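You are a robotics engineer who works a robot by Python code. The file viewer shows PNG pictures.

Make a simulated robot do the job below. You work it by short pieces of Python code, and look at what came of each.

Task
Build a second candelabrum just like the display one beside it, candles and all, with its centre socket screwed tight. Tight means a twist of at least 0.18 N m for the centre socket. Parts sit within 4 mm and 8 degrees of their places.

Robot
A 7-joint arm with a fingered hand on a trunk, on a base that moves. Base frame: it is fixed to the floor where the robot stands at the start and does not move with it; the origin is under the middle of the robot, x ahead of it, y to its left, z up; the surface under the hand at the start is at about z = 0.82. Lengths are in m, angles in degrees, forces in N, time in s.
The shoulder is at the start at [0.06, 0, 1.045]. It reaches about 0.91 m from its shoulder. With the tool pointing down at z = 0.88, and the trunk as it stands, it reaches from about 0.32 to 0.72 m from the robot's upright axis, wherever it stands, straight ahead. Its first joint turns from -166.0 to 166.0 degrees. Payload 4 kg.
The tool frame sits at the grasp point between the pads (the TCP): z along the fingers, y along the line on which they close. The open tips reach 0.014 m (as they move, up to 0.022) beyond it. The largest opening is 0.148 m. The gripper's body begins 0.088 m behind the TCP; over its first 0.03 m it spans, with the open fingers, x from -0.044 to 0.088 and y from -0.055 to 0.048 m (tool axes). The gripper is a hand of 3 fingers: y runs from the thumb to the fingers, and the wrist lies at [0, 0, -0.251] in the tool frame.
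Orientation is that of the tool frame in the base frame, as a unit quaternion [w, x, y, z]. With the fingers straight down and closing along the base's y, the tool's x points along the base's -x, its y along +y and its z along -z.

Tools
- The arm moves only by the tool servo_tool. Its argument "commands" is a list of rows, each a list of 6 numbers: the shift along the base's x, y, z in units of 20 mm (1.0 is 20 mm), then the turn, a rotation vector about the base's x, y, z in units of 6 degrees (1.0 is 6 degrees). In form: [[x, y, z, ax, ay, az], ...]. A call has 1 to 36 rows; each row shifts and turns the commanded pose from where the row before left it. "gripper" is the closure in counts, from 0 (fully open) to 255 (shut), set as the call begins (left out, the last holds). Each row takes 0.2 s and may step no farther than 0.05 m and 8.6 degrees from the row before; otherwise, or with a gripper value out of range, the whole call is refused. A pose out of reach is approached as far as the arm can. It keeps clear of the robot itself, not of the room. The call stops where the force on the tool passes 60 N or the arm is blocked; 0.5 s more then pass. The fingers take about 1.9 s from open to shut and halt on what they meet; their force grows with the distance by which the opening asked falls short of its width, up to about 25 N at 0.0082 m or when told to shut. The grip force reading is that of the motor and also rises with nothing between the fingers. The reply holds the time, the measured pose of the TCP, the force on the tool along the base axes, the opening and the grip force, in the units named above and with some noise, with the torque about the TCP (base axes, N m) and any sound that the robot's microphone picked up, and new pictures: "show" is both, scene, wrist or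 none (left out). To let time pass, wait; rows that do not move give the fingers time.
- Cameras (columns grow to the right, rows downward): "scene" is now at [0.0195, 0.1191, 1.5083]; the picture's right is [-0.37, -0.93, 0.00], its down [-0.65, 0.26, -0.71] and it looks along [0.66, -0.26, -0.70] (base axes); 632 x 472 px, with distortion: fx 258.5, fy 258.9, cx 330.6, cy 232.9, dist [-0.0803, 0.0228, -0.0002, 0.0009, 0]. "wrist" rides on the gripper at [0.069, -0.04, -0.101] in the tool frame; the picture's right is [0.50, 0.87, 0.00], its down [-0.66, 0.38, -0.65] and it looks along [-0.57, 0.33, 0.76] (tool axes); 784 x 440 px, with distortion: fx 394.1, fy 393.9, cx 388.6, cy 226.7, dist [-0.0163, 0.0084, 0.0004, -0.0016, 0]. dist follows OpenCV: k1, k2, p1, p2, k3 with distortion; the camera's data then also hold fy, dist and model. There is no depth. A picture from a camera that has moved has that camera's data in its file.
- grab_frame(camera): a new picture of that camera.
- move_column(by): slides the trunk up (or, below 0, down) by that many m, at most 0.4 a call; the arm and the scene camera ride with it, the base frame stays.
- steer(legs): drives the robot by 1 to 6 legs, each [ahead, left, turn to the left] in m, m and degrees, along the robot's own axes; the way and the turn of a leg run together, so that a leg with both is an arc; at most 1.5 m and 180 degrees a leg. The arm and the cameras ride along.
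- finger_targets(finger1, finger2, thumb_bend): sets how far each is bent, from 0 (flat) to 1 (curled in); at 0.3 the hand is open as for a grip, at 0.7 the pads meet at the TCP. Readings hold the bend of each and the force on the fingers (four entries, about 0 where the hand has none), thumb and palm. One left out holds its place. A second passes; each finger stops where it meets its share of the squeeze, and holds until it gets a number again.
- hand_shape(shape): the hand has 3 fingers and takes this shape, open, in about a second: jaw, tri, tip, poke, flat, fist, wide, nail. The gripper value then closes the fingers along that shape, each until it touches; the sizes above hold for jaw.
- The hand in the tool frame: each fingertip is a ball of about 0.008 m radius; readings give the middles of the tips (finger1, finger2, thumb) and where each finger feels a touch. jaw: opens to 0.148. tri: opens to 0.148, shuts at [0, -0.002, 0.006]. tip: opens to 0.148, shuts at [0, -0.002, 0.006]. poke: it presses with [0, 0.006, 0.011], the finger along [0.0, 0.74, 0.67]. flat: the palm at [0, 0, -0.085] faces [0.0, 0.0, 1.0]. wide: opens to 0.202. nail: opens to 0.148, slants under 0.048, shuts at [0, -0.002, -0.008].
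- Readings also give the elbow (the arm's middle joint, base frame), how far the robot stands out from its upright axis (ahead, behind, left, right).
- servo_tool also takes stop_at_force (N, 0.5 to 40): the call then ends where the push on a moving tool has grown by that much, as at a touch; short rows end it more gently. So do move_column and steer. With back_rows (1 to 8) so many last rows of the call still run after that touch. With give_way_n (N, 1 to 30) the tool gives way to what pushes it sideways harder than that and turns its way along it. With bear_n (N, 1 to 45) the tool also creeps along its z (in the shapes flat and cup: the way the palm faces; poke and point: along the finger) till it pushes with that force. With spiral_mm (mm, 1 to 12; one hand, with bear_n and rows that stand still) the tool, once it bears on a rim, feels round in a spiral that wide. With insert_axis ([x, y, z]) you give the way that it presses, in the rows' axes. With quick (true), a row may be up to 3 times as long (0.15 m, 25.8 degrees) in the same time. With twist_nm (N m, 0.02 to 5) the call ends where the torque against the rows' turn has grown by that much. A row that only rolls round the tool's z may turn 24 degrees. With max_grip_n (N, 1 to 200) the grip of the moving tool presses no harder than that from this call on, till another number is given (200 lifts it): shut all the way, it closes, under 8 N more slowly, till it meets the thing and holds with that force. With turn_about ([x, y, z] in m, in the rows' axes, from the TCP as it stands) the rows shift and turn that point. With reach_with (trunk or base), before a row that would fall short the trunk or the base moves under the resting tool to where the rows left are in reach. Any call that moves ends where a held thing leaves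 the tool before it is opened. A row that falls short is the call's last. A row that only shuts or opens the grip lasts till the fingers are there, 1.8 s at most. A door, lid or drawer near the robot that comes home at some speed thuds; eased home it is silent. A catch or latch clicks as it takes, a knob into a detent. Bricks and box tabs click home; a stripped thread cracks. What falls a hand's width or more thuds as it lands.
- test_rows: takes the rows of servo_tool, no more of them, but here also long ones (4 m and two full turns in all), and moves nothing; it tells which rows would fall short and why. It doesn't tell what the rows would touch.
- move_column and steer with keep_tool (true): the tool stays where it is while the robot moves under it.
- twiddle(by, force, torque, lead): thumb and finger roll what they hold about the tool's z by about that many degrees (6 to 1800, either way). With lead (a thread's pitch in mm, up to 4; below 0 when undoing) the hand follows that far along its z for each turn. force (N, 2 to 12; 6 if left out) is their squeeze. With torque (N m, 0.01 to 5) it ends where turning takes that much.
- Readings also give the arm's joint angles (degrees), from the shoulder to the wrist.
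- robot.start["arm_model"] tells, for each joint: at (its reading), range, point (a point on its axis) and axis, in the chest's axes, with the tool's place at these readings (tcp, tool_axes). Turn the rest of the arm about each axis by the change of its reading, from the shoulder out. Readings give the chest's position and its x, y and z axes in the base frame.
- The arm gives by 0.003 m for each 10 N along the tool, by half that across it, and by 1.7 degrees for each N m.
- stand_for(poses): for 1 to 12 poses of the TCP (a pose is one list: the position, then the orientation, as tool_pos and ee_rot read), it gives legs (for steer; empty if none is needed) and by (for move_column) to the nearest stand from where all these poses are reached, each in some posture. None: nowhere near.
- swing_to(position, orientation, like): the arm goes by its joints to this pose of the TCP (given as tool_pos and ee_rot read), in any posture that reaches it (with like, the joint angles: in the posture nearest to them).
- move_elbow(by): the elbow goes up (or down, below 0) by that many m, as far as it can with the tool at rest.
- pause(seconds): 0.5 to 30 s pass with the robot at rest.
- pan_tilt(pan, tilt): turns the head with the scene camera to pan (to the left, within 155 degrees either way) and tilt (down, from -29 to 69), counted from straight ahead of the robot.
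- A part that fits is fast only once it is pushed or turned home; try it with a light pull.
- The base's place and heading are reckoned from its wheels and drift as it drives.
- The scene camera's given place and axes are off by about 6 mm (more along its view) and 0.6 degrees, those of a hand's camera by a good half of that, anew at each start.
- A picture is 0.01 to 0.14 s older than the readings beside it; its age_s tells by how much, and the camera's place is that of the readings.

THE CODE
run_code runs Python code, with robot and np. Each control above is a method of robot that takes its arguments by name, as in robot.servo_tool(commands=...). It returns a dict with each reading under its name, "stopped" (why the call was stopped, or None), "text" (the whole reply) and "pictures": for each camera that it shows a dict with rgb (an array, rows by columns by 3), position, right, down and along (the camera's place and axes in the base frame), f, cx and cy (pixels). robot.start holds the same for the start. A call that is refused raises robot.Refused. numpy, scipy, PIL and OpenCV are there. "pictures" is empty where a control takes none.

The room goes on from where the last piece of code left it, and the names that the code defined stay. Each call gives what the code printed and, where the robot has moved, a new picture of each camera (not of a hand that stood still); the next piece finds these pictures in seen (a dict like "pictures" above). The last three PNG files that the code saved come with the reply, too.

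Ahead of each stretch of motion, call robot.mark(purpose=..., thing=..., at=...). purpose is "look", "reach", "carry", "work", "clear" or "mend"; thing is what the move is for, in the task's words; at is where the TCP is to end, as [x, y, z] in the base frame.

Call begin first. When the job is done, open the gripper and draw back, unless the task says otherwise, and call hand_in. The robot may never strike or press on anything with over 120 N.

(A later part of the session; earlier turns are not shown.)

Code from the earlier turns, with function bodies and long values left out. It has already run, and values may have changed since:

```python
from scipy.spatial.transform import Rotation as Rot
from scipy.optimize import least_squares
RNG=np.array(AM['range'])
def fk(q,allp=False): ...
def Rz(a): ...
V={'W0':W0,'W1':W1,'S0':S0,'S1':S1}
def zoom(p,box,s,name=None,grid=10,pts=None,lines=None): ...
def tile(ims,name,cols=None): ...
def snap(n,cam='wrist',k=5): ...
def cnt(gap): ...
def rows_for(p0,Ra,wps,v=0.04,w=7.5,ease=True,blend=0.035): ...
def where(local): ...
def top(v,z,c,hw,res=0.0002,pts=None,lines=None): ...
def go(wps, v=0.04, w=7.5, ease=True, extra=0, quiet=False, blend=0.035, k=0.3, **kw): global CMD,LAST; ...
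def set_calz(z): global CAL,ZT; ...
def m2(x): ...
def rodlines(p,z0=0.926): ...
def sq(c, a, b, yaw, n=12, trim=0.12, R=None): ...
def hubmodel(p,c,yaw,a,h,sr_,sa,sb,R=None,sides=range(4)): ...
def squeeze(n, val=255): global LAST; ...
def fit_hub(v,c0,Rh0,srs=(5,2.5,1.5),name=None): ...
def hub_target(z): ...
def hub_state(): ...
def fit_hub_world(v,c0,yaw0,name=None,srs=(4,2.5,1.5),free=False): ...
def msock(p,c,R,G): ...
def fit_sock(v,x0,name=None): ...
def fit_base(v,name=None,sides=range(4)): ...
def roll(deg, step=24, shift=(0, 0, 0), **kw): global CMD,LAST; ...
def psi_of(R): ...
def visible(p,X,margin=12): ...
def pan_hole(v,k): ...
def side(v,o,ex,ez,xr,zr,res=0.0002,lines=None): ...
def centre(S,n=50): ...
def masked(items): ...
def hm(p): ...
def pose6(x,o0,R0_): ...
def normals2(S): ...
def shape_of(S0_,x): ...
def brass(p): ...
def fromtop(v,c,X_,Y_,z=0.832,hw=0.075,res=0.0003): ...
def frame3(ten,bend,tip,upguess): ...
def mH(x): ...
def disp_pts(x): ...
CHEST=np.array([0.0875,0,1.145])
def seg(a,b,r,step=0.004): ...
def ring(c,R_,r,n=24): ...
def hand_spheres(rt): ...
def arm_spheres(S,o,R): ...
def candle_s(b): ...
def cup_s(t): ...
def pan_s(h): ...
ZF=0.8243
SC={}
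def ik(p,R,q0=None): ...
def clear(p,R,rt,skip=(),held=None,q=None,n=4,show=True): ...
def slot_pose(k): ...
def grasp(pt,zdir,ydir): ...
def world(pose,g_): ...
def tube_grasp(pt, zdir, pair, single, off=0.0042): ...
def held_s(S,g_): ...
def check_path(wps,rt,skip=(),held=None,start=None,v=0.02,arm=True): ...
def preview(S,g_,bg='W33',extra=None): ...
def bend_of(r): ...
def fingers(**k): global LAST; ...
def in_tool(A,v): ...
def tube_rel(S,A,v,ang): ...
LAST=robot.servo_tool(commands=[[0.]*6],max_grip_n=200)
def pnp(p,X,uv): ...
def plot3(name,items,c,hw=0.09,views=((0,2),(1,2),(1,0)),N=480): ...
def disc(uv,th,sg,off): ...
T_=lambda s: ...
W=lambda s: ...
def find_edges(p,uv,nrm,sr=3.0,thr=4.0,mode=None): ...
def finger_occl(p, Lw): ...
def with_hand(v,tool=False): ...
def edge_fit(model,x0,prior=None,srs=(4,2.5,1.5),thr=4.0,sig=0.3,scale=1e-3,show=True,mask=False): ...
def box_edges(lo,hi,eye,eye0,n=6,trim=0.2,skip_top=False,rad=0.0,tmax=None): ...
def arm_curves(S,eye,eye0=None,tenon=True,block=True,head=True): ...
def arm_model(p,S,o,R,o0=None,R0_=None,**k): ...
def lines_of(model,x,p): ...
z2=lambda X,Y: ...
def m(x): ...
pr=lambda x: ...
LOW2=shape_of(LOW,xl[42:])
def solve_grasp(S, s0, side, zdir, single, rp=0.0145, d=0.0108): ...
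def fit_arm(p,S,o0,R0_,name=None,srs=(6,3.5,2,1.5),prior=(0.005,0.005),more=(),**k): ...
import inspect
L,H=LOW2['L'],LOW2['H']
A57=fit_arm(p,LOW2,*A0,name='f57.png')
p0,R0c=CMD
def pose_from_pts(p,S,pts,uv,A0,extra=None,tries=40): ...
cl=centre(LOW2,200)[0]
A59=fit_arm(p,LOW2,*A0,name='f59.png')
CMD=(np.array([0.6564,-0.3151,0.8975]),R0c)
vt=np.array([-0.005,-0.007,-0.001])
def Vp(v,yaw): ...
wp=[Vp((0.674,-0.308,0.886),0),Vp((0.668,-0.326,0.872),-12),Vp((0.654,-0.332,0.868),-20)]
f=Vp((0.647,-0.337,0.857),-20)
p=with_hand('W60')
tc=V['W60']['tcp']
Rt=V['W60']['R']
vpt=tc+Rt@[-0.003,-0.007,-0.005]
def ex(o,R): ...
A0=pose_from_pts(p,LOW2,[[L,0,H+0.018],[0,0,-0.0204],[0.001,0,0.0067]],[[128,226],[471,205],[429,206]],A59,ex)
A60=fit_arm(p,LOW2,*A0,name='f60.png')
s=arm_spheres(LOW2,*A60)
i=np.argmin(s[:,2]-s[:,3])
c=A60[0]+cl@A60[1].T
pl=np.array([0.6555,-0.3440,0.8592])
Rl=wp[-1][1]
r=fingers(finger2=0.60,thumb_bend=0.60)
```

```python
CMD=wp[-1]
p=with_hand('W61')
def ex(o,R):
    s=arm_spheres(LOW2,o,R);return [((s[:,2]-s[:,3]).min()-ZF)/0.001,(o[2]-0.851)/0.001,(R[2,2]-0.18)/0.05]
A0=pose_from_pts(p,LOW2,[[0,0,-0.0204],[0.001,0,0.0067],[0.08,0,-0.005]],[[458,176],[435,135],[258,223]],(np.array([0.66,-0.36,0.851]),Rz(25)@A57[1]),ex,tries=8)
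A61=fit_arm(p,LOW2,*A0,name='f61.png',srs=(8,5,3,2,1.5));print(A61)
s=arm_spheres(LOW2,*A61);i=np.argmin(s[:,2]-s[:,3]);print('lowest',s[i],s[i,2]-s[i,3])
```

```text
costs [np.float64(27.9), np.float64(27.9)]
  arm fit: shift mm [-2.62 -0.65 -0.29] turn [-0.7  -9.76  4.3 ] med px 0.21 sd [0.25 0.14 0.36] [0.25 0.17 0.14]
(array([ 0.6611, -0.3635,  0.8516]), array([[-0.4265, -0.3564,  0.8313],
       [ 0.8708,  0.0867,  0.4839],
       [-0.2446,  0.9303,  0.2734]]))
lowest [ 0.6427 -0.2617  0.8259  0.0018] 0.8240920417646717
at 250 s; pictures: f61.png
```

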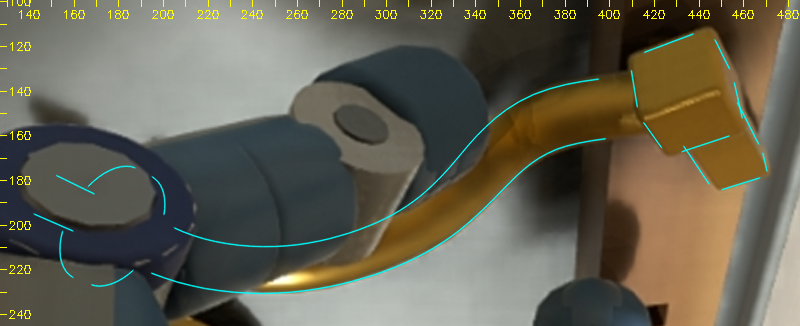

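```python
SC['low4']=arm_spheres(LOW2,*A61)
# finer rack model: top edges
e0=np.array([0.6872,-0.3512]);e1=np.array([0.4658,-0.3403]);ed=(e1-e0)/np.linalg.norm(e1-e0);en=np.array([-ed[1],ed[0]]);print(en)
SC['rack']=np.concatenate([seg(np.r_[e0+en*o+ed*0.002,z],np.r_[e1+en*o,z],0.002,0.003) for o in (0.002,0.0135,0.025) for z in (0.8417,0.833)])
cl4,tl4=centre(LOW2,400)
def th_grasp(A,S,xa,side,lean,roll_,ty=-0.0045,tz=0.0062,single='th'):
    c,t=centre(S,400);i=np.argmin(abs(c[:,0]-xa)+10*(np.arange(400)>330)) if xa<0.5 else int((xa-1)*399)
    j0,j1=max(0,i-30),min(399,i+30);tw=A[1]@(c[j1]-c[j0]);tw/=np.linalg.norm(tw);cw=A[0]+A[1]@(c[i]*0.5+0.25*(c[j0]+c[j1]))
    n=np.array([0,0,-1.])-tw*(-tw[2]);n/=np.linalg.norm(n)
    z=Rot.from_rotvec(tw*np.radians(roll_)).as_matrix()@n
    b=np.cross(z,tw);z=Rot.from_rotvec(b*np.radians(lean)).as_matrix()@z
    up=A[1]@(side*np.array([-t[i,2],0,t[i,0]]));y=-b*np.sign(b@up)
    R=np.c_[np.cross(y,z),y,z];p_=cw-R@[0,ty,tz]
    return p_,R@Rz({'th':0,'f2':120,'f1':240}[single])
for xa in (0.048,0.052,0.056):
  for lean in (0,-5,5):
    for ro in (0,-6,6):
        P,R=th_grasp(A61,LOW2,xa,1,lean,ro);print(xa,lean,ro,R[:,2].round(2),end='');clear(P,R,0.0225,n=5)
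```

```text
[-0.0492 -0.9988]
0.048 0 0 [ 0.28 -0.2  -0.94]   reach 0.504  f1tip/rack -3.2 f1/rack -0.3 f2tip/floor 0.1 f2/floor 2.4 f1/low4 2.9
0.048 0 -6 [ 0.34 -0.12 -0.93]   reach 0.505  f1tip/rack -4.3 f1/rack -2.2 f2tip/floor -1.5 f2/floor 0.6 f1/low4 2.5
0.048 0 6 [ 0.22 -0.28 -0.93]   reach 0.507  f1tip/rack -1.8 f2tip/floor 1.6 f1/rack 1.6 f1tip/low4 3.1 f1/low4 3.2
0.048 -5 0 [ 0.34 -0.25 -0.91]   reach 0.485  f1tip/rack -1.8 f2tip/floor -1.5 f2/floor 0.3 f1/rack 1.6 f1tip/low4 3.2
0.048 -5 -6 [ 0.4  -0.16 -0.9 ]   reach 0.485  f1tip/rack -3.2 f2tip/floor -3.0 f2/floor -1.5 f1/rack -0.4 f1tip/low4 3.2
0.048 -5 6 [ 0.28 -0.33 -0.9 ]   reach 0.488  f1tip/rack -0.3 f2tip/floor 0.1 f2/floor 2.1 f1tip/low4 3.2 f1/rack 3.6
0.048 5 0 [ 0.21 -0.15 -0.97]   reach 0.525  f1tip/rack -4.3 f1/rack -2.2 f1/low4 1.5 f2tip/floor 1.7 f1tip/low4 3.2
0.048 5 -6 [ 0.27 -0.07 -0.96]   reach 0.525  f1tip/rack -5.0 f1/rack -4.0 f2tip/floor 0.1 f1/low4 0.6 f2/floor 2.7
0.048 5 6 [ 0.15 -0.24 -0.96]   reach 0.527  f1tip/rack -3.2 f1/rack -0.3 f1/low4 2.2 f1tip/low4 3.2 f2tip/floor 3.2
0.052 0 0 [ 0.26 -0.21 -0.94]   reach 0.503  f1tip/rack -2.3 f2tip/floor -1.2 f1/rack -1.2 f2/floor 1.2 f1tip/low4 3.8
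0.052 0 -6 [ 0.32 -0.13 -0.94]   reach 0.501  f1/rack -3.2 f1tip/rack -3.0 f2tip/floor -2.8 f2/floor -0.7 f1tip/low4 3.8
0.052 0 6 [ 0.19 -0.29 -0.94]   reach 0.507  f1tip/rack -1.3 f2tip/floor 0.3 f1/rack 0.8 f2/floor 2.9 thtip/floor 3.5
0.052 -5 0 [ 0.32 -0.26 -0.91]   reach 0.484  f2tip/floor -2.8 f1tip/rack -1.3 f2/floor -1.0 f1/rack 0.6 f1tip/low4 3.9
0.052 -5 -6 [ 0.38 -0.18 -0.9 ]   reach 0.482  f2tip/floor -4.4 f2/floor -2.8 f1tip/rack -2.3 f1/rack -1.5 f1tip/low4 3.9
0.052 -5 6 [ 0.25 -0.34 -0.9 ]   reach 0.488  f2tip/floor -1.3 f1tip/rack 0.0 f2/floor 0.8 f1/rack 2.7 thtip/floor 3.5
0.052 5 0 [ 0.19 -0.16 -0.97]   reach 0.523  f1/rack -3.2 f1tip/rack -3.0 f2tip/floor 0.4 f2/floor 3.3 f1tip/low4 3.9
0.052 5 -6 [ 0.26 -0.08 -0.96]   reach 0.522  f1/rack -5.1 f1tip/rack -3.4 f2tip/floor -1.2 f2/floor 1.5 f1tip/low4 3.9
0.052 5 6 [ 0.13 -0.24 -0.96]   reach 0.527  f1tip/rack -2.4 f1/rack -1.2 f2tip/floor 1.9 thtip/floor 3.5 f1tip/low4 3.9
0.056 0 0 [ 0.23 -0.22 -0.95]   reach 0.503  f2tip/floor -2.4 f1/rack -1.6 f1tip/rack -0.6 f2/floor 0.0 thtip/floor 3.8
0.056 0 -6 [ 0.3  -0.15 -0.94]   reach 0.499  f2tip/floor -4.0 f1/rack -3.5 f2/floor -1.8 f1tip/rack -1.1 f1tip/low4 4.2
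0.056 0 6 [ 0.16 -0.3  -0.94]   reach 0.510  f2tip/floor -0.9 f1tip/rack 0.2 f1/rack 0.4 f2/floor 1.8 thtip/floor 2.1
0.056 -5 0 [ 0.29 -0.28 -0.92]   reach 0.484  f2tip/floor -4.0 f2/floor -2.1 f1tip/rack 0.2 f1/rack 0.3 thtip/floor 3.8
0.056 -5 -6 [ 0.36 -0.2  -0.91]   reach 0.479  f2tip/floor -5.6 f2/floor -3.9 f1/rack -1.8 f1tip/rack -0.6 f1tip/low4 4.3
0.056 -5 6 [ 0.22 -0.35 -0.91]   reach 0.491  f2tip/floor -2.5 f2/floor -0.3 f1tip/rack 1.2 thtip/floor 2.0 f1/rack 2.4
0.056 5 0 [ 0.17 -0.17 -0.97]   reach 0.523  f1/rack -3.5 f1tip/rack -1.1 f2tip/floor -0.8 f2/floor 2.2 thtip/floor 3.8
0.056 5 -6 [ 0.24 -0.09 -0.97]   reach 0.519  f1/rack -5.3 f2tip/floor -2.4 f1tip/rack -1.2 f2/floor 0.3 f1tip/low4 4.3
0.056 5 6 [ 0.1  -0.24 -0.97]   reach 0.529  f1/rack -1.7 f1tip/rack -0.6 f2tip/floor 0.8 thtip/floor 2.1 f2/floor 4.0
at 250 s; pictures: none, as the robot has not moved
```

```python
for xa in (0.050,0.053):
  for lean in (0,3):
    for ro in (8,12,16):
        P,R=th_grasp(A61,LOW2,xa,1,lean,ro,ty=-0.005);print(xa,lean,ro,R[:,2].round(2),end='');clear(P,R,0.0205,n=6)
print()
for xa in (0.046,0.05):
  for ro in (0,-6,6):
        P,R=th_grasp(A61,LOW2,xa,-1,0,ro,ty=-0.005);print(xa,ro,R[:,2].round(2),end='');clear(P,R,0.0215,n=6)
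```

```text
0.05 0 8 [ 0.18 -0.32 -0.93]   reach 0.508  f1tip/rack -0.4 f1/rack 1.7 f2tip/floor 1.9 thtip/low4 2.2 f1tip/low4 2.9 f2tip/low4 3.4
0.05 0 12 [ 0.13 -0.37 -0.92]   reach 0.513  f1tip/rack 0.5 thtip/low4 2.2 f1tip/low4 2.8 thtip/floor 2.9 f2tip/floor 2.9 f1/rack 3.0
0.05 0 16 [ 0.09 -0.42 -0.9 ]   reach 0.518  f1tip/rack 1.4 thtip/floor 1.9 thtip/low4 2.2 f1tip/low4 2.8 f2tip/low4 3.4 f2tip/floor 3.9
0.05 3 8 [ 0.14 -0.28 -0.95]   reach 0.520  f1tip/rack -1.1 f1/rack 0.6 thtip/low4 2.2 f2tip/floor 2.8 f1tip/low4 2.9 f2tip/low4 3.5
0.05 3 12 [ 0.1  -0.34 -0.94]   reach 0.525  f1tip/rack -0.3 f1/rack 1.8 thtip/low4 2.2 f1tip/low4 2.9 thtip/floor 2.9 f2tip/low4 3.4
0.05 3 16 [ 0.05 -0.39 -0.92]   reach 0.530  f1tip/rack 0.6 thtip/floor 1.9 thtip/low4 2.2 f1tip/low4 2.9 f1/rack 3.1 f2tip/low4 3.4
0.053 0 8 [ 0.16 -0.32 -0.93]   reach 0.510  f1tip/rack 0.4 f2tip/floor 1.0 f1/rack 1.4 thtip/low4 2.2 thtip/floor 2.8 f1tip/low4 3.1
0.053 0 12 [ 0.11 -0.37 -0.92]   reach 0.515  f1tip/rack 1.2 thtip/floor 1.8 f2tip/floor 2.0 thtip/low4 2.2 f1/rack 2.7 f1tip/low4 3.1
0.053 0 16 [ 0.06 -0.42 -0.91]   reach 0.521  thtip/floor 0.8 f1tip/rack 2.0 thtip/low4 2.2 f2tip/floor 3.0 f1tip/low4 3.0 f2tip/low4 3.5
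0.053 3 8 [ 0.12 -0.29 -0.95]   reach 0.522  f1tip/rack -0.1 f1/rack 0.3 f2tip/floor 1.9 thtip/low4 2.2 thtip/floor 2.8 f1tip/low4 3.1
0.053 3 12 [ 0.07 -0.34 -0.94]   reach 0.527  f1tip/rack 0.5 f1/rack 1.5 thtip/floor 1.8 thtip/low4 2.2 f2tip/floor 2.9 f1tip/low4 3.1
0.053 3 16 [ 0.02 -0.38 -0.92]   reach 0.533  thtip/floor 0.8 f1tip/rack 1.2 thtip/low4 2.2 f1/rack 2.8 f1tip/low4 3.1 f2tip/low4 3.5

0.046 0 [ 0.29 -0.19 -0.94]   reach 0.506  f1/low4 -1.6 f1tip/low4 -1.0 th/rack 1.0 f1tip/floor 1.1 f2tip/low4 1.8 thtip/low4 2.7
0.046 -6 [ 0.34 -0.11 -0.93]   reach 0.506  f1/low4 -1.3 f1tip/low4 -1.0 th/rack -0.6 f2tip/low4 1.8 f1tip/floor 2.7 thtip/low4 2.7
0.046 6 [ 0.23 -0.28 -0.93]   reach 0.508  f1/low4 -1.8 f1tip/low4 -0.9 f1tip/floor -0.4 f1/floor 1.6 f2tip/low4 1.8 thtip/low4 2.7
0.05 0 [ 0.27 -0.21 -0.94]   reach 0.504  f1/low4 -2.7 f1tip/low4 -1.8 f1tip/floor -0.4 f2tip/low4 0.8 f1/floor 2.0 f2/low4 2.6
0.05 -6 [ 0.33 -0.12 -0.94]   reach 0.503  f1/low4 -2.4 f1tip/low4 -1.8 f2tip/low4 0.8 f1tip/floor 1.2 th/rack 1.9 thtip/low4 2.6
0.05 6 [ 0.2  -0.29 -0.94]   reach 0.509  f1/low4 -2.9 f1tip/floor -1.9 f1tip/low4 -1.6 f1/floor 0.2 f2tip/low4 0.8 f2/low4 2.6
at 250 s; pictures: none, as the robot has not moved
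```

```python
pg,Rg=th_grasp(A61,LOW2,0.052,1,0,12,ty=-0.005)
pre=pg-0.034*Rg[:,2];print(pg,pre,psi_of(Rg))
wps=[(np.array([0.651,-0.334,0.880]),Rl),(pre,Rg)]
for rt in (np.array([0.06,0.026,0.026]),np.array([0.04,0.0205,0.0205]),0.0205): check_path(wps,rt,v=0.004)
```

```text
[ 0.6331 -0.3204  0.8451] [ 0.6291 -0.3079  0.8764] 140.4
   path rows 12 max reach 0.594 thtip/low4 8.1@0 th/low4 13.9@0 f2tip/rack 17.0@0 f2tip/low4 20.8@0 f2/rack 21.3@0 f1tip/low4 22.4@6 q6 max 50 q7 98..138
   path rows 12 max reach 0.594 thtip/low4 4.9@0 f1tip/low4 8.4@0 th/low4 11.1@0 f1/low4 13.8@0 f2tip/rack 16.8@0 f2tip/low4 17.5@0 q6 max 50 q7 98..138
   path rows 12 max reach 0.594 f1tip/low4 -0.5@0 f1/low4 4.1@0 thtip/low4 4.9@0 th/low4 11.1@0 f2tip/rack 16.8@0 f1tip/rack 17.2@0 q6 max 50 q7 98..138
at 250 s; pictures: none, as the robot has not moved
```

```python
G=(A61[1].T@(pg-A61[0]),A61[1].T@Rg);print(G)
pi_,Ri=world(slot_pose(1),G);print(pi_,Ri)
print([j['range'] for j in robot.start['arm_model']['joints']] if 'joints' in robot.start['arm_model'] else robot.start['arm_model'])
hs=held_s(LOW2,G)
w2=[(pre,Rg),(pg,Rg),(pg+[0,0,0.06],Rg),(np.array([0.64,-0.25,1.04]),Rot.from_rotvec(0.2*Rot.from_matrix(Ri@Rg.T).as_rotvec()).as_matrix()@Rg),(np.array([0.66,0.05,1.12]),Rot.from_rotvec(0.9*Rot.from_matrix(Ri@Rg.T).as_rotvec()).as_matrix()@Rg),(pi_+[0,0,0.035],Ri)]
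print(np.degrees(Rot.from_matrix(Ri@Rg.T).as_rotvec()))
check_path(w2,0.012,skip=('low4',),held=hs)
q=np.array(LAST['joint angles'],float)
for P,R in w2: q,e=ik(P,R,q);print(q.round(0),e)
rows=rows_for(*CMD,w2,0.2,25,False)
print(len(rows));print(robot.test_rows(commands=rows)['text'])
```

```text
(array([ 0.0511,  0.0076, -0.0041]), array([[-0.9148, -0.3764, -0.1463],
       [ 0.    ,  0.3623, -0.9321],
       [ 0.4038, -0.8527, -0.3314]]))
[0.7242 0.138  0.9725] [[-0.1044 -0.4028  0.9093]
 [-0.9089 -0.3326 -0.2517]
 [ 0.4038 -0.8527 -0.3314]]
{'at': [11.9, -14.98, -38.24, 108.12, -9.26, 83.82, -138.18], 'range': [[-164.0, 164.0], [-84.0, 118.0], [-147.0, 147.0], [2.0, 147.0], [-164.0, 164.0], [-115.0, 115.0], [-172.0, 172.0]], 'point': [[0.06, 0.0, -0.1617], [0.06, 0.0, 0.0002], [0.0345, 0.0054, 0.0977], [-0.0026, -0.0099, 0.3328], [0.0642, -0.0934, 0.3575], [0.21, -0.2563, 0.3338], [0.21, -0.2563, 0.2638]], 'axis': [[0.0, 0.0, -1.0], [0.2062, 0.9785, 0.0], [-0.2528, 0.0533, 0.966], [0.7471, 0.6452, 0.16], [0.6629, -0.7409, -0.1076], [0.7452, 0.6668, 0.0], [0.0, 0.0, -1.0]], 'slides': [False, False, False, False, False, False, False], 'tcp': [0.21, -0.2563, 0.0831], 'tool_axes': [[-1.0, 0.0, 0.0], [0.0, 1.0, 0.0], [0.0, 0.0, -1.0]]}
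[ 24.5042 -70.3946 -18.8506]
   path rows 39 max reach 0.575 held/socket -2.1@37 f1tip/socket 10.2@34 held/pan4 11.2@4 f1/socket 13.0@35 thtip/socket 14.0@34 held/hub 15.1@38 q6 max 56 q7 75..171
[ 18.  49. -10.  94. -24.  24. 128.] 7.088948300793395e-05
[ 25.  53.  -3.  91. -37.  24. 138.] 1.4668188739080606e-05
[ 27.  46.   0.  92. -34.  30. 133.] 5.042249970763989e-06
[ 24.  24.   1. 104. -20.  28. 132.] 9.79853269061955e-06
[-19.  10.   1. 134.  57. -39. 117.] 6.026174913979996e-05
[-29.  41.   1. 117.  54. -56. 136.] 1.4629710347356957e-05
5
every row is in reach
fingertips at the last pose, as now bent (base frame): [[0.712, 0.078, 1.001], [0.726, 0.151, 0.985], [0.739, 0.144, 1.027]]
at 250 s; pictures: scene, wrist
```

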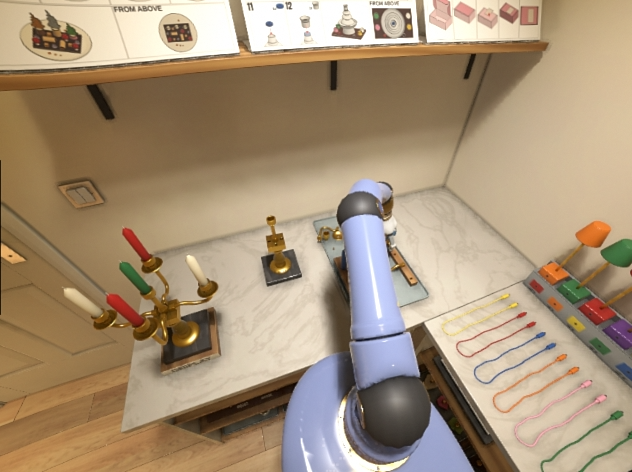

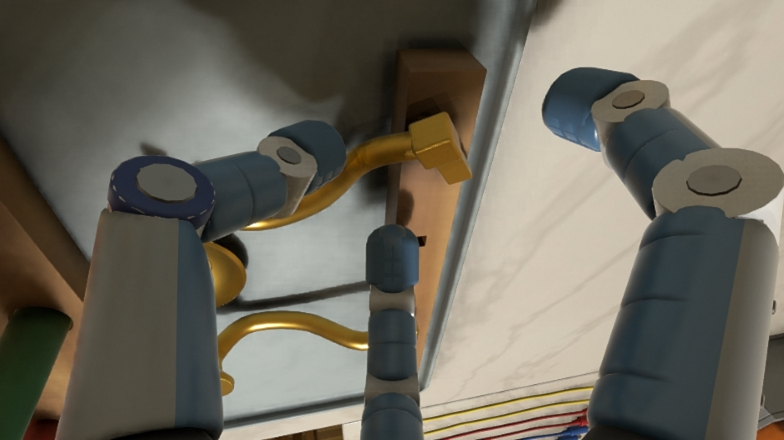

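```python
robot.mark(purpose='reach',thing='low arm',at=[float(x) for x in pg])
CMD=None
r=go(wps,v=0.012,w=4,gripper=cnt(0.025),stop_at_force=4)
print(r['fingertips'],r['shape'])
snap('W62')
A62=fit_arm(with_hand('W62'),LOW2,*A61,name='f62.png');print(A62)
A62b=fit_arm(with_hand('W62'),LOW2,*A62,more=(with_hand('W61'),));print(A62b)
```

```text
t 252.3 stop None F [-0.2, -1.0, 0.3] T [-0.01, 0.0, -0.01] gap 0.0252 grip 0.1 ff [0.1, 0.1, 0.0, 0.1] q [0, 54, -36, 94, 26, 24, 88] ch 1.145
   at [ 0.628  -0.3084  0.8761] err mm [-1.1 -0.5 -0.3] deg [ 0.    0.21 -0.09]
[[0.018, 0.01, 0.0055], [-0.0188, 0.0099, 0.0067], [-0.0003, -0.0199, 0.0063]] tip
  arm fit: shift mm [1.43 0.31 1.46] turn [-0.45 -1.17  0.73] med px 0.18 sd [0.04 0.08 0.15] [0.16 0.2  0.08]
(array([ 0.6625, -0.3632,  0.8531]), array([[-0.4325, -0.3765,  0.8193],
       [ 0.8633,  0.0893,  0.4967],
       [-0.2601,  0.9221,  0.2864]]))
  arm fit: shift mm [-0.01  0.22  0.52] turn [-0.24  0.1  -0.04] med px 0.25 sd [0.04 0.04 0.07] [0.09 0.13 0.06]
(array([ 0.6625, -0.363 ,  0.8536]), array([[-0.4322, -0.3748,  0.8202],
       [ 0.8626,  0.0934,  0.4973],
       [-0.263 ,  0.9224,  0.2829]]))
at 252 s; pictures: scene, wrist, f62.png
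```

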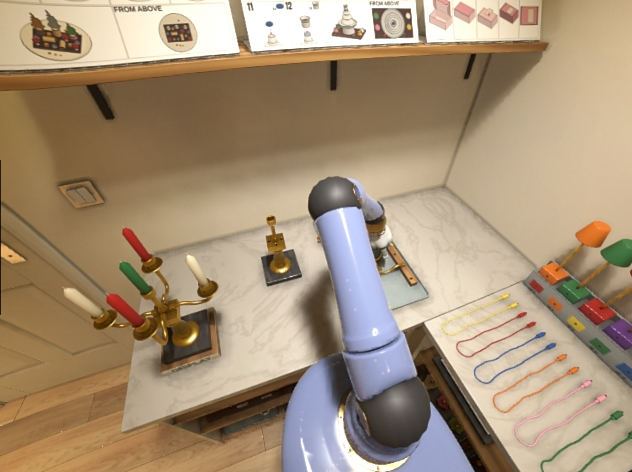

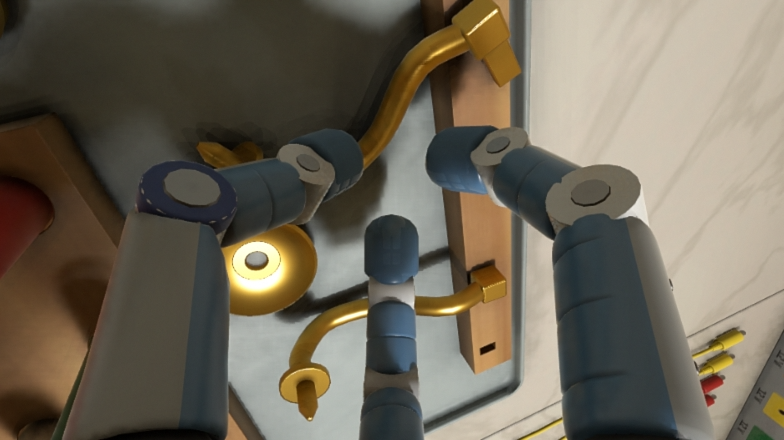

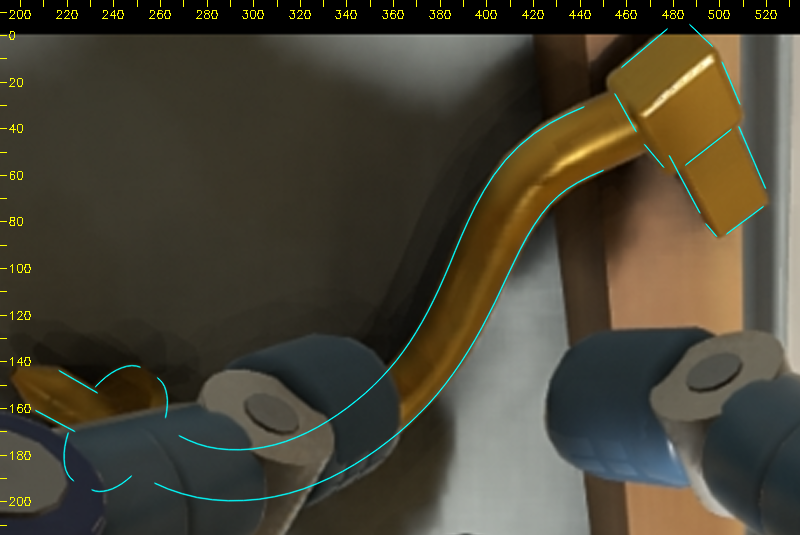

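```python
SC['low4']=arm_spheres(LOW2,*A62)
pg,Rg=th_grasp(A62,LOW2,0.052,1,0,11,ty=-0.0045,tz=0.0062);print(pg,Rg[:,2]);clear(pg,Rg,0.0205,n=7)
r=go([(pg-0.02*Rg[:,2],Rg),(pg,Rg)],v=0.02,stop_at_force=2.5,blend=0.005)
snap('W63')
A63=fit_arm(with_hand('W63'),LOW2,*A62,name='f63.png');print(A63)
tube_rel(LOW2,A63,'W63',-90);print(r['fingertips'])
```

```text
[ 0.6345 -0.3202  0.8455] [ 0.1494 -0.3669 -0.9182]
   reach 0.509  f1tip/rack 1.5 f2tip/floor 2.2 f1tip/low4 2.6 thtip/low4 2.7 f2tip/low4 3.0 thtip/floor 3.0 f1/rack 3.5
t 254.1 stop None F [-0.9, -0.1, 0.4] T [-0.01, 0.0, -0.02] gap 0.0252 grip 0.2 ff [0.0, 0.0, 0.0, 0.0] q [4, 58, -32, 92, 28, 19, 86] ch 1.145
   at [ 0.6343 -0.3199  0.8459] err mm [-0.2  0.4  0.4] deg [-0.22  0.02  0.01]
  arm fit: shift mm [-1.13 -0.05 -0.37] turn [ 0.46  0.74 -0.42] med px 0.21 sd [0.06 0.11 0.17] [0.13 0.19 0.13]
(array([ 0.6614, -0.3633,  0.8527]), array([[-0.4293, -0.3639,  0.8266],
       [ 0.8685,  0.0846,  0.4884],
       [-0.2477,  0.9276,  0.2798]]))
   tube at [  5.1 -13.6   5.6]
   tube at [ 3.6 -0.2  6.4]
   tube at [ 4.8 13.4  6.1]
[[0.018, 0.01, 0.0055], [-0.0188, 0.0099, 0.0067], [-0.0003, -0.0199, 0.0063]]
at 254 s; pictures: scene, wrist, f63.png
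```

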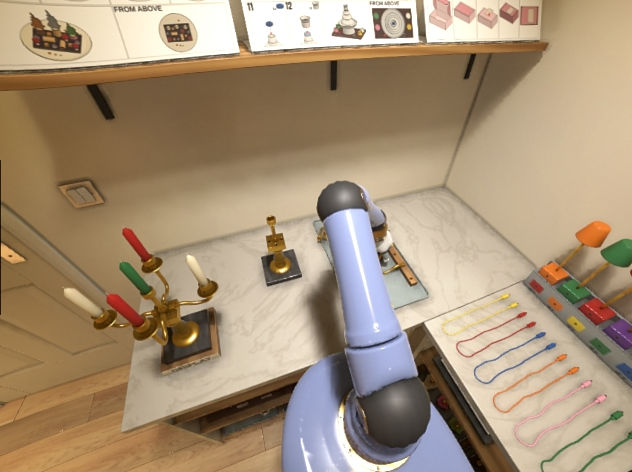

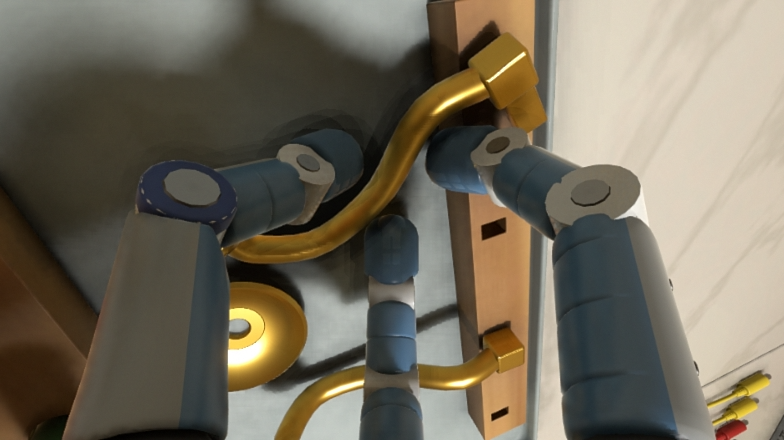

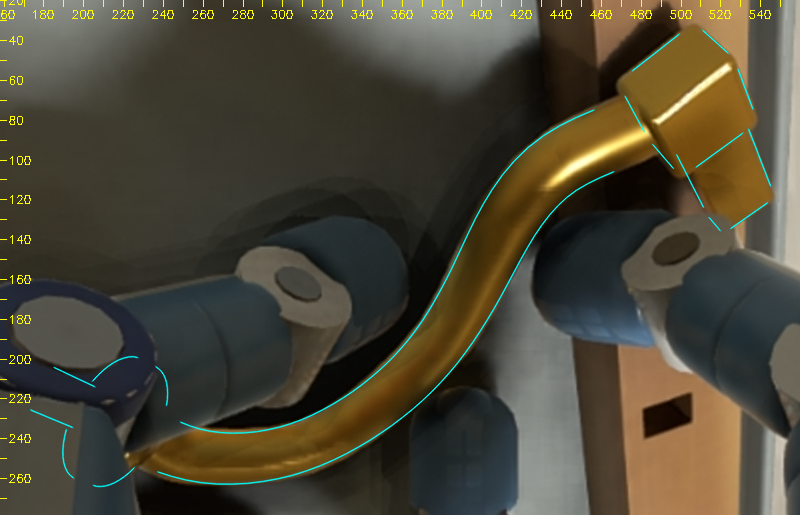

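```python
r=squeeze(16)
print(r['touch'],r['bend'])
snap('W64')
A64=fit_arm(with_hand('W64'),LOW2,*A63,name='f64.png',srs=(9,6,3.5,2,1.5));print(A64)
tube_rel(LOW2,A64,'W64',-90)
```

```text
t 255.4 stop None F [-0.1, -0.2, 0.1] T [0.03, -0.01, -0.02] gap 0.0131 grip 16.1 ff [14.3, 12.4, 15.2, 0.0] q [4, 58, -31, 92, 28, 19, 86] ch 1.145
   >> mean force: [-0.07, 0.12, -0.14]
   >> touch: [[0.0014, 0.003, 0.004], [-0.0035, 0.0036, 0.0024], [0.0, -0.009, 0.0061]]
   tips [[0.006, 0.0065, 0.0034], [-0.0072, 0.006, 0.0028], [-0.0001, -0.0138, 0.0061]]
[[0.0014, 0.003, 0.004], [-0.0035, 0.0036, 0.0024], [0.0, -0.009, 0.0061]] [0.71, 0.71, 0.66]
  arm fit: shift mm [-2.51 -1.07 -0.37] turn [-0.61  4.98 -4.06] med px 0.22 sd [0.07 0.14 0.21] [0.14 0.23 0.12]
(array([ 0.6589, -0.3643,  0.8524]), array([[-0.3872, -0.2749,  0.8801],
       [ 0.895 ,  0.1172,  0.4304],
       [-0.2215,  0.9543,  0.2006]]))
   tube at [  5.4 -13.5   3.5]
   tube at [ 3.4 -0.2  5. ]
   tube at [ 4.2 13.4  5.8]
at 255 s; pictures: scene, wrist, f64.png
```

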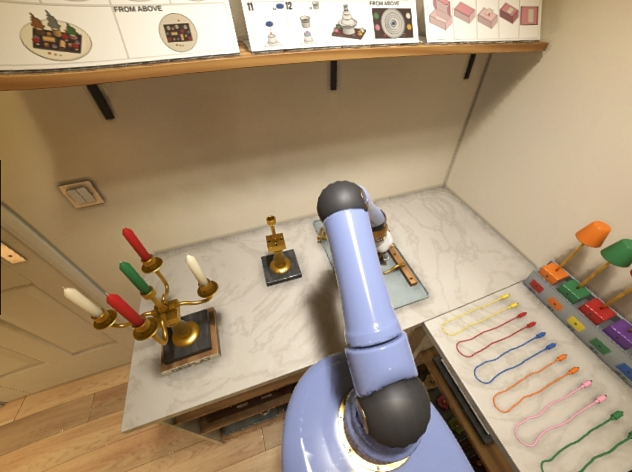

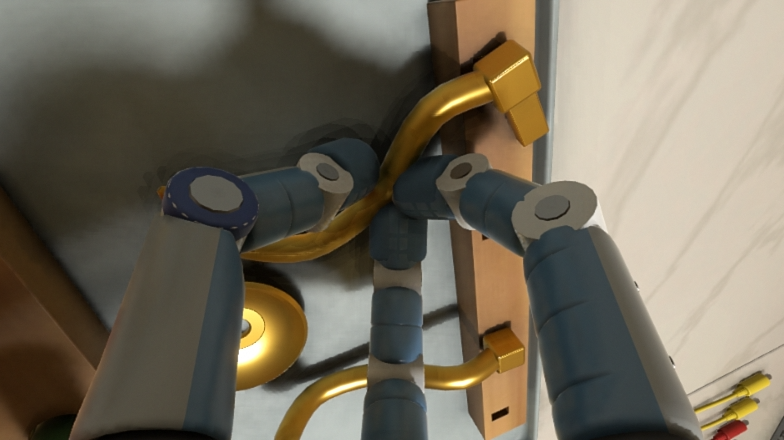

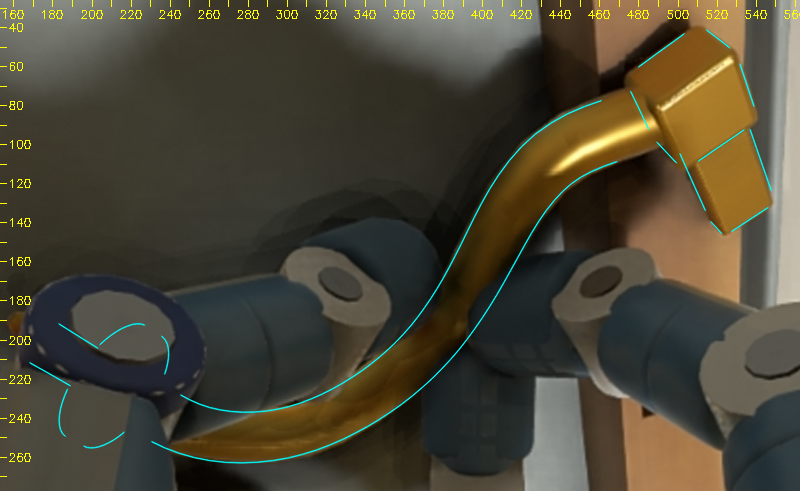

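```python
robot.mark(purpose='carry',thing='low arm',at=[0.724,0.138,0.9725])
T64=in_tool(A64,'W64')
r=go([(pg+[0,0.002,0.03],Rg)],v=0.006)
print(r['fingertips'],r.get('touch'))
snap('W65')
T65=fit_arm(with_hand('W65',True),LOW2,*T64,name='f65.png',srs=(12,8,5,3,2,1.5));print(T65)
```

```text
t 256.9 stop None F [-0.9, -0.1, -0.7] T [-0.06, -0.02, -0.01] gap 0.0123 grip 15.9 ff [15.3, 0.0, 14.4, 0.0] q [2, 54, -34, 94, 27, 22, 86] ch 1.145
   >> touch: [[0.0023, 0.0028, 0.0038], -, [-0.0001, -0.0094, 0.0054]]
   at [ 0.634  -0.3174  0.8757] err mm [-0.4  0.9  0.2] deg [-0.19  0.03 -0.01]
[[0.006, 0.0065, 0.0034], [-0.0072, 0.006, 0.0028], [-0.0001, -0.0138, 0.0061]] [[0.0023, 0.0028, 0.0038], None, [-0.0001, -0.0094, 0.0054]]
  arm fit: shift mm [-0.05  0.52 -1.66] turn [-2.17  0.74  0.31] med px 0.22 sd [0.05 0.12 0.25] [0.19 0.24 0.09]
(array([0.0464, 0.0172, 0.0125]), array([[-0.8861,  0.0568,  0.46  ],
       [-0.4356,  0.2365, -0.8685],
       [-0.1581, -0.97  , -0.1848]]))
at 257 s; pictures: scene, wrist, f65.png
```

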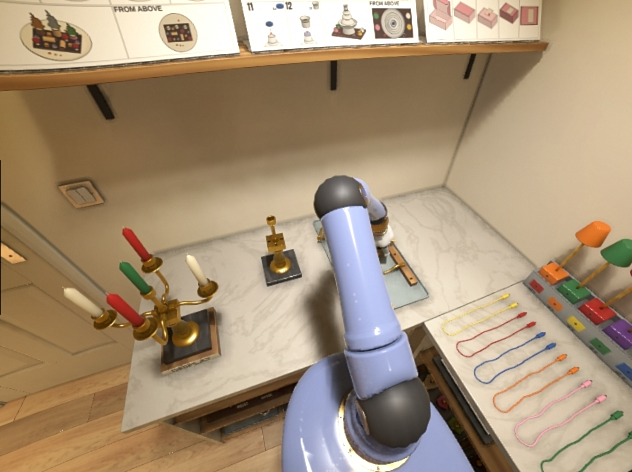

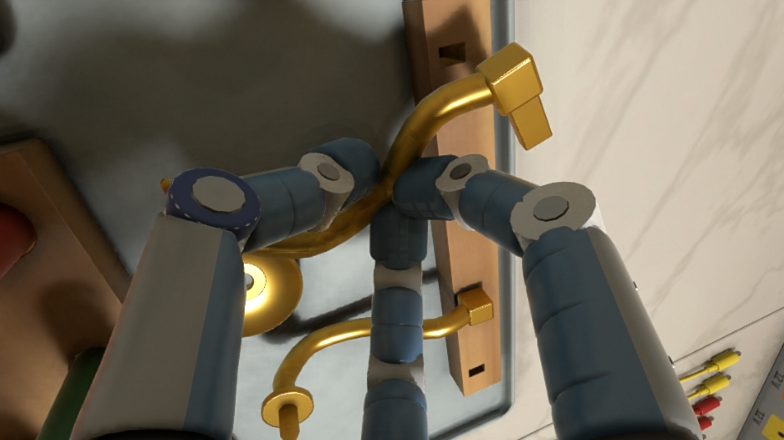

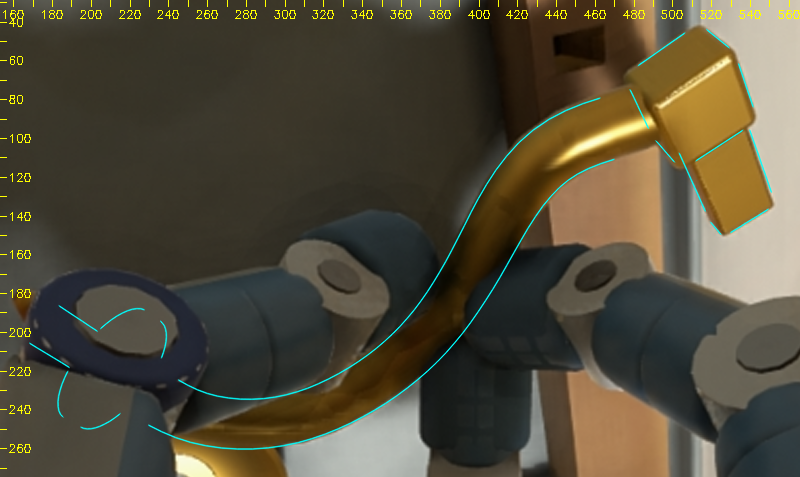

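```python
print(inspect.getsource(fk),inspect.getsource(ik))
def G_of(T): return -T[1].T@T[0],T[1].T
G=G_of(T65);hs=held_s(LOW2,G);SL=slot_pose(1)
pi_,Ri=world(SL,G);print(pi_,Ri[:,2])
q0=np.array(LAST['joint angles'],float)
pre_i=pi_+[0,0.002,0.030]
q1,e=ik(pre_i,Ri,np.array([-29,41,-10,117,54,-56,136.]));print(q0,q1,e)
print(SC['socket'])
for t in np.linspace(0,1,6):
    P,R=fk(q0+(q1-q0)*t)[:2];print(t,P,R[:,2])
```

```text
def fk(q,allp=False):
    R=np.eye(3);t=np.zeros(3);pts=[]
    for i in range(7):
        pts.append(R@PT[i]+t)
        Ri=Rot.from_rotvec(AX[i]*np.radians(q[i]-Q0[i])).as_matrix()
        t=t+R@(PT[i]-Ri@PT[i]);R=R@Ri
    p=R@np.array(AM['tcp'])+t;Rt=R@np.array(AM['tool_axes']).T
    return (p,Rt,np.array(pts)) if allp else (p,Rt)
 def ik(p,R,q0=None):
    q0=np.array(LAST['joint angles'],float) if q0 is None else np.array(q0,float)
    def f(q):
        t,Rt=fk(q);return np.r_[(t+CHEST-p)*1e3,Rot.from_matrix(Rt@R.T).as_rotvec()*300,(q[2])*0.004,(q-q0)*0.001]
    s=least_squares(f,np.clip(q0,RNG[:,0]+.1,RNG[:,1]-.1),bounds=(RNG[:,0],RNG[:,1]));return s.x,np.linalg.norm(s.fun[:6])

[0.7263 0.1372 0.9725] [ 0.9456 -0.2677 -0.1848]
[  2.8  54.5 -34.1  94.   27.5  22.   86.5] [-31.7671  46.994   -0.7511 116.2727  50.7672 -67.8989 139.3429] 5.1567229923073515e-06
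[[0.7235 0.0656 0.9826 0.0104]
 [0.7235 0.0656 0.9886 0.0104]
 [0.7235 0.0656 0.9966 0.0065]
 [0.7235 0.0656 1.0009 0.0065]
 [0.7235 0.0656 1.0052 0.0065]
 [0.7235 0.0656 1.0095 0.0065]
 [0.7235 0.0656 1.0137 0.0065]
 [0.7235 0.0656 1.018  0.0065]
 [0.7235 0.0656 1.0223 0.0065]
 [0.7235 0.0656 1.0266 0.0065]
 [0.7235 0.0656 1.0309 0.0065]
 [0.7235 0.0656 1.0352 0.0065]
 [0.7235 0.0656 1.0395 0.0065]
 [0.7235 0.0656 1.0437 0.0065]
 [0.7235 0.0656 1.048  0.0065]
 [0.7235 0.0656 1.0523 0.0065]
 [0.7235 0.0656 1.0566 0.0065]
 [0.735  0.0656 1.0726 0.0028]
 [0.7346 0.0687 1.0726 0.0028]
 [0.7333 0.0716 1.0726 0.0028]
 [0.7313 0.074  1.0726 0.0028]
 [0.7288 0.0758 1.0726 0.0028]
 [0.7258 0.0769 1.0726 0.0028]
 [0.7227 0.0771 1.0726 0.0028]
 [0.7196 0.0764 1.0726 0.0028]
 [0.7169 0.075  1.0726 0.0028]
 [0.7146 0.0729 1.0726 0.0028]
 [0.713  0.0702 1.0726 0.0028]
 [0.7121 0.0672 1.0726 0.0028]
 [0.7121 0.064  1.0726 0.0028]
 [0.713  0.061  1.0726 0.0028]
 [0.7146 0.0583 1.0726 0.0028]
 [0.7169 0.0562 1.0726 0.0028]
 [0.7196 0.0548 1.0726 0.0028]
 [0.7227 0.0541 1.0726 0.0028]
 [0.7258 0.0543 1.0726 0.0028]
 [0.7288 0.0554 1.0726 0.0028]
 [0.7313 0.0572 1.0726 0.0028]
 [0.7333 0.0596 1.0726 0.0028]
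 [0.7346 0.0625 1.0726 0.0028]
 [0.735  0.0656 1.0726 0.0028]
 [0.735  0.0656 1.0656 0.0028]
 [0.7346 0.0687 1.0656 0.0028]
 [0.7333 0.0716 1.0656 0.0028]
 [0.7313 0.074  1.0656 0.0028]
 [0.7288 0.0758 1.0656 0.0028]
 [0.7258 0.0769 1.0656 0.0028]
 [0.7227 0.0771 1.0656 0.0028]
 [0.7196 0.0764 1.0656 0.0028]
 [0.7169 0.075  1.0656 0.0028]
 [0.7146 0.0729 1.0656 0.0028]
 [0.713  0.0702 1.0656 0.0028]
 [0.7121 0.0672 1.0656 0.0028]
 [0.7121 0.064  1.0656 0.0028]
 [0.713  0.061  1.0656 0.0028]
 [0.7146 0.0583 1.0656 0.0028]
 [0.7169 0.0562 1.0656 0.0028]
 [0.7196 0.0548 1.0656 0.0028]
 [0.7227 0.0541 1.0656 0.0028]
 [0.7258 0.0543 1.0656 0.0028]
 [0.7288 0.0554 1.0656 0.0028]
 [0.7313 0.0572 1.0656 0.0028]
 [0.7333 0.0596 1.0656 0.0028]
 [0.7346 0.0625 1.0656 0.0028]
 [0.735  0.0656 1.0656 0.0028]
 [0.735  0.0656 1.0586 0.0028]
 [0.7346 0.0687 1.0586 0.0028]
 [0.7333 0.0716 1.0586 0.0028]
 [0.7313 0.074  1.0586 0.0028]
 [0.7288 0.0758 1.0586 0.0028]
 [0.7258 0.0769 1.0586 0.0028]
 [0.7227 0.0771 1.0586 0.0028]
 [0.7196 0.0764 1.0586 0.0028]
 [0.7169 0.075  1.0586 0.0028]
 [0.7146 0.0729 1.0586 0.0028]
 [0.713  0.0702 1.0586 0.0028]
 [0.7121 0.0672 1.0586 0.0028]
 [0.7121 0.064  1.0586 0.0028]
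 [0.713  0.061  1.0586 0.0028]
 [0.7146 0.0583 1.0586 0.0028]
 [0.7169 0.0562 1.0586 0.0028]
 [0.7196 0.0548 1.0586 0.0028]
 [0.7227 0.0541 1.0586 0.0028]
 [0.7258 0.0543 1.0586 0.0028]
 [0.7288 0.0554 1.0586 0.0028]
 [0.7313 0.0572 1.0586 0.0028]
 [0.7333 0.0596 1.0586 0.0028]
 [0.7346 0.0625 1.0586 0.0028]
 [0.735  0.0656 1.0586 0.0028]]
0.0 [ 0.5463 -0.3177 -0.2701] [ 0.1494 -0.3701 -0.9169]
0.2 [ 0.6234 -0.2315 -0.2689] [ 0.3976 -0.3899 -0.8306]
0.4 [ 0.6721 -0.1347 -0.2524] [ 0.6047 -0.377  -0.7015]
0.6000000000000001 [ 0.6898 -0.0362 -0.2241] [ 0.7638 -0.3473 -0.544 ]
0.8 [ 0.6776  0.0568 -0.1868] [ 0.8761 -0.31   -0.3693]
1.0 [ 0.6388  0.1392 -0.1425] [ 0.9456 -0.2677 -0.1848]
at 257 s; pictures: none, as the robot has not moved
```

```python
from scipy.interpolate import CubicSpline
def FK(q): P,R=fk(q);return P+CHEST,R
def jway(q0,q1,vias,start,end,n=14):
    # vias: (t, wanted TCP); joints stay near the straight joint line; ends are matched exactly
    ts=[0];qs=[q0]
    for t,P in vias:
        ql=q0+(q1-q0)*t;W=np.array([.3,.3,1,.3,2,1,2])
        s=least_squares(lambda q:np.r_[(FK(q)[0]-P)*1e3,(q-ql)*W*0.1],ql,bounds=(RNG[:,0],RNG[:,1]));ts.append(t);qs.append(s.x)
    cs=CubicSpline(ts+[1],qs+[q1],bc_type='natural');out=[]
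    e0=start[0]-FK(q0)[0];r0=Rot.from_matrix(start[1]@FK(q0)[1].T).as_rotvec();e1=end[0]-FK(q1)[0];r1=Rot.from_matrix(end[1]@FK(q1)[1].T).as_rotvec()
    for t in np.linspace(0,1,n+1)[1:]:
        P,R=FK(cs(t));out.append((P+e0*(1-t)+e1*t,Rot.from_rotvec(r0*(1-t)+r1*t).as_matrix()@R))
    return out,cs
q1,e=ik(pre_i,Ri,q1)
wj,cs=jway(q0,q1,[(0.25,[0.635,-0.275,0.985]),(0.55,[0.635,-0.08,1.04]),(0.82,[0.66,0.115,1.03])],CMD,(pre_i,Ri))
for (P,R),t in zip(wj,np.linspace(0,1,15)[1:]): print(P,R[:,2].round(2),cs(t).round(0))
check_path(wj,np.array([0.009,0.009,0.014]),skip=('low4',),held=hs)
rows=rows_for(*CMD,wj,0.03,6);print(len(rows));print(robot.test_rows(commands=rows)['text'])
```

```text
[ 0.6368 -0.314   0.9099] [ 0.25 -0.38 -0.89] [  3.  48. -32. 100.  29.  16.  90.]
[ 0.6368 -0.3052  0.9428] [ 0.33 -0.4  -0.85] [  3.  41. -30. 106.  31.   9.  94.]
[ 0.6358 -0.288   0.9725] [ 0.41 -0.42 -0.81] [  3.  34. -28. 113.  32.   3.  98.]
[ 0.6352 -0.2592  0.9971] [ 0.48 -0.43 -0.76] [  1.  28. -26. 119.  34.  -3. 102.]
[ 0.635  -0.2193  1.0159] [ 0.55 -0.42 -0.72] [ -2.  23. -23. 125.  36. -10. 105.]
[ 0.6347 -0.1716  1.0291] [ 0.62 -0.4  -0.67] [ -6.  19. -20. 130.  37. -17. 109.]
[ 0.6347 -0.1191  1.0373] [ 0.68 -0.37 -0.63] [-12.  17. -18. 135.  39. -23. 113.]
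[ 0.6357 -0.0629  1.0409] [ 0.74 -0.33 -0.58] [-18.  16. -15. 138.  41. -30. 117.]
[ 0.6382 -0.0047  1.0406] [ 0.8  -0.27 -0.54] [-24.  17. -12. 139.  43. -36. 120.]
[0.6429 0.0507 1.0378] [ 0.85 -0.22 -0.48] [-29.  21.  -9. 139.  44. -43. 124.]
[0.6525 0.0976 1.033 ] [ 0.89 -0.18 -0.42] [-33.  26.  -7. 136.  46. -49. 128.]
[0.6712 0.1285 1.0265] [ 0.92 -0.18 -0.35] [-35.  32.  -5. 131.  47. -56. 132.]
[0.6983 0.1408 1.0168] [ 0.94 -0.21 -0.27] [-34.  39.  -2. 124.  49. -62. 135.]
[0.7263 0.1392 1.0025] [ 0.95 -0.27 -0.18] [-31.  47.  -0. 116.  51. -68. 139.]
   path rows 33 max reach 0.495 held/socket 8.6@32 held/hub 10.2@32 f1/hub 22.9@32 wrist/display 24.4@32 held/stem 27.4@32 held/redB 31.9@7 q6 max 68 q7 94..171
23
every row is in reach
fingertips at the last pose, as now bent (base frame): [[0.726, 0.132, 0.999], [0.728, 0.142, 0.994], [0.736, 0.143, 1.014]]
at 257 s; pictures: scene, wrist
```

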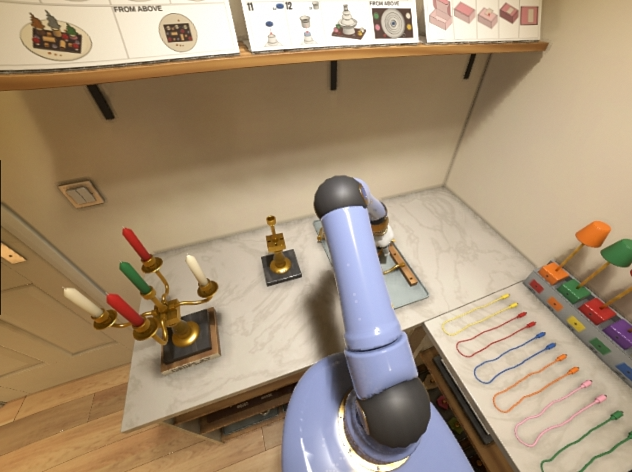

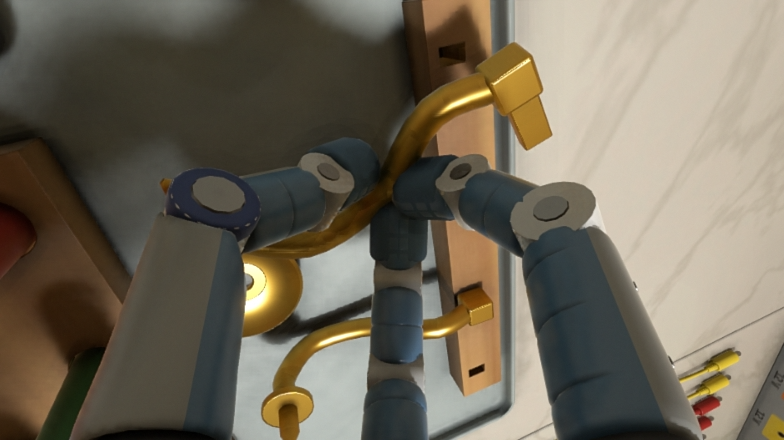

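```python
r=go(wj[:-1],v=0.03,w=6)
print(r['fingertips'],r.get('touch'),r['elbow'])
snap('W66')
T66=fit_arm(with_hand('W66',True),LOW2,*T65,name='f66.png',srs=(12,8,5,3,2,1.5));print(T66)
```

```text
t 261.7 stop None F [0.5, 1.3, 0.1] T [-0.01, 0.01, -0.02] gap 0.012 grip 15.8 ff [16.2, 0.1, 13.7, 0.1] q [-23, 39, 9, 124, 47, -66, 130] ch 1.1448
   >> touch: [[0.0022, 0.003, 0.0037], -, [-0.0004, -0.0095, 0.0059]]
   at [0.6978 0.142  1.015 ] err mm [-0.5  1.2 -1.8] deg [0.07 0.25 0.07]
[[0.0035, 0.0054, 0.003], [-0.0072, 0.006, 0.0028], [-0.0001, -0.0138, 0.0061]] [[0.0022, 0.003, 0.0037], None, [-0.0004, -0.0095, 0.0059]] [0.3679, 0.1006, 1.3821]
  arm fit: shift mm [ 0.2   0.07 -0.48] turn [-0.65  1.62 -0.74] med px 0.35 sd [0.06 0.13 0.26] [0.2  0.24 0.11]
(array([0.0466, 0.0173, 0.012 ]), array([[-0.8957,  0.0323,  0.4434],
       [-0.4257,  0.2249, -0.8764],
       [-0.128 , -0.9738, -0.1877]]))
at 262 s; pictures: scene, wrist, f66.png
```

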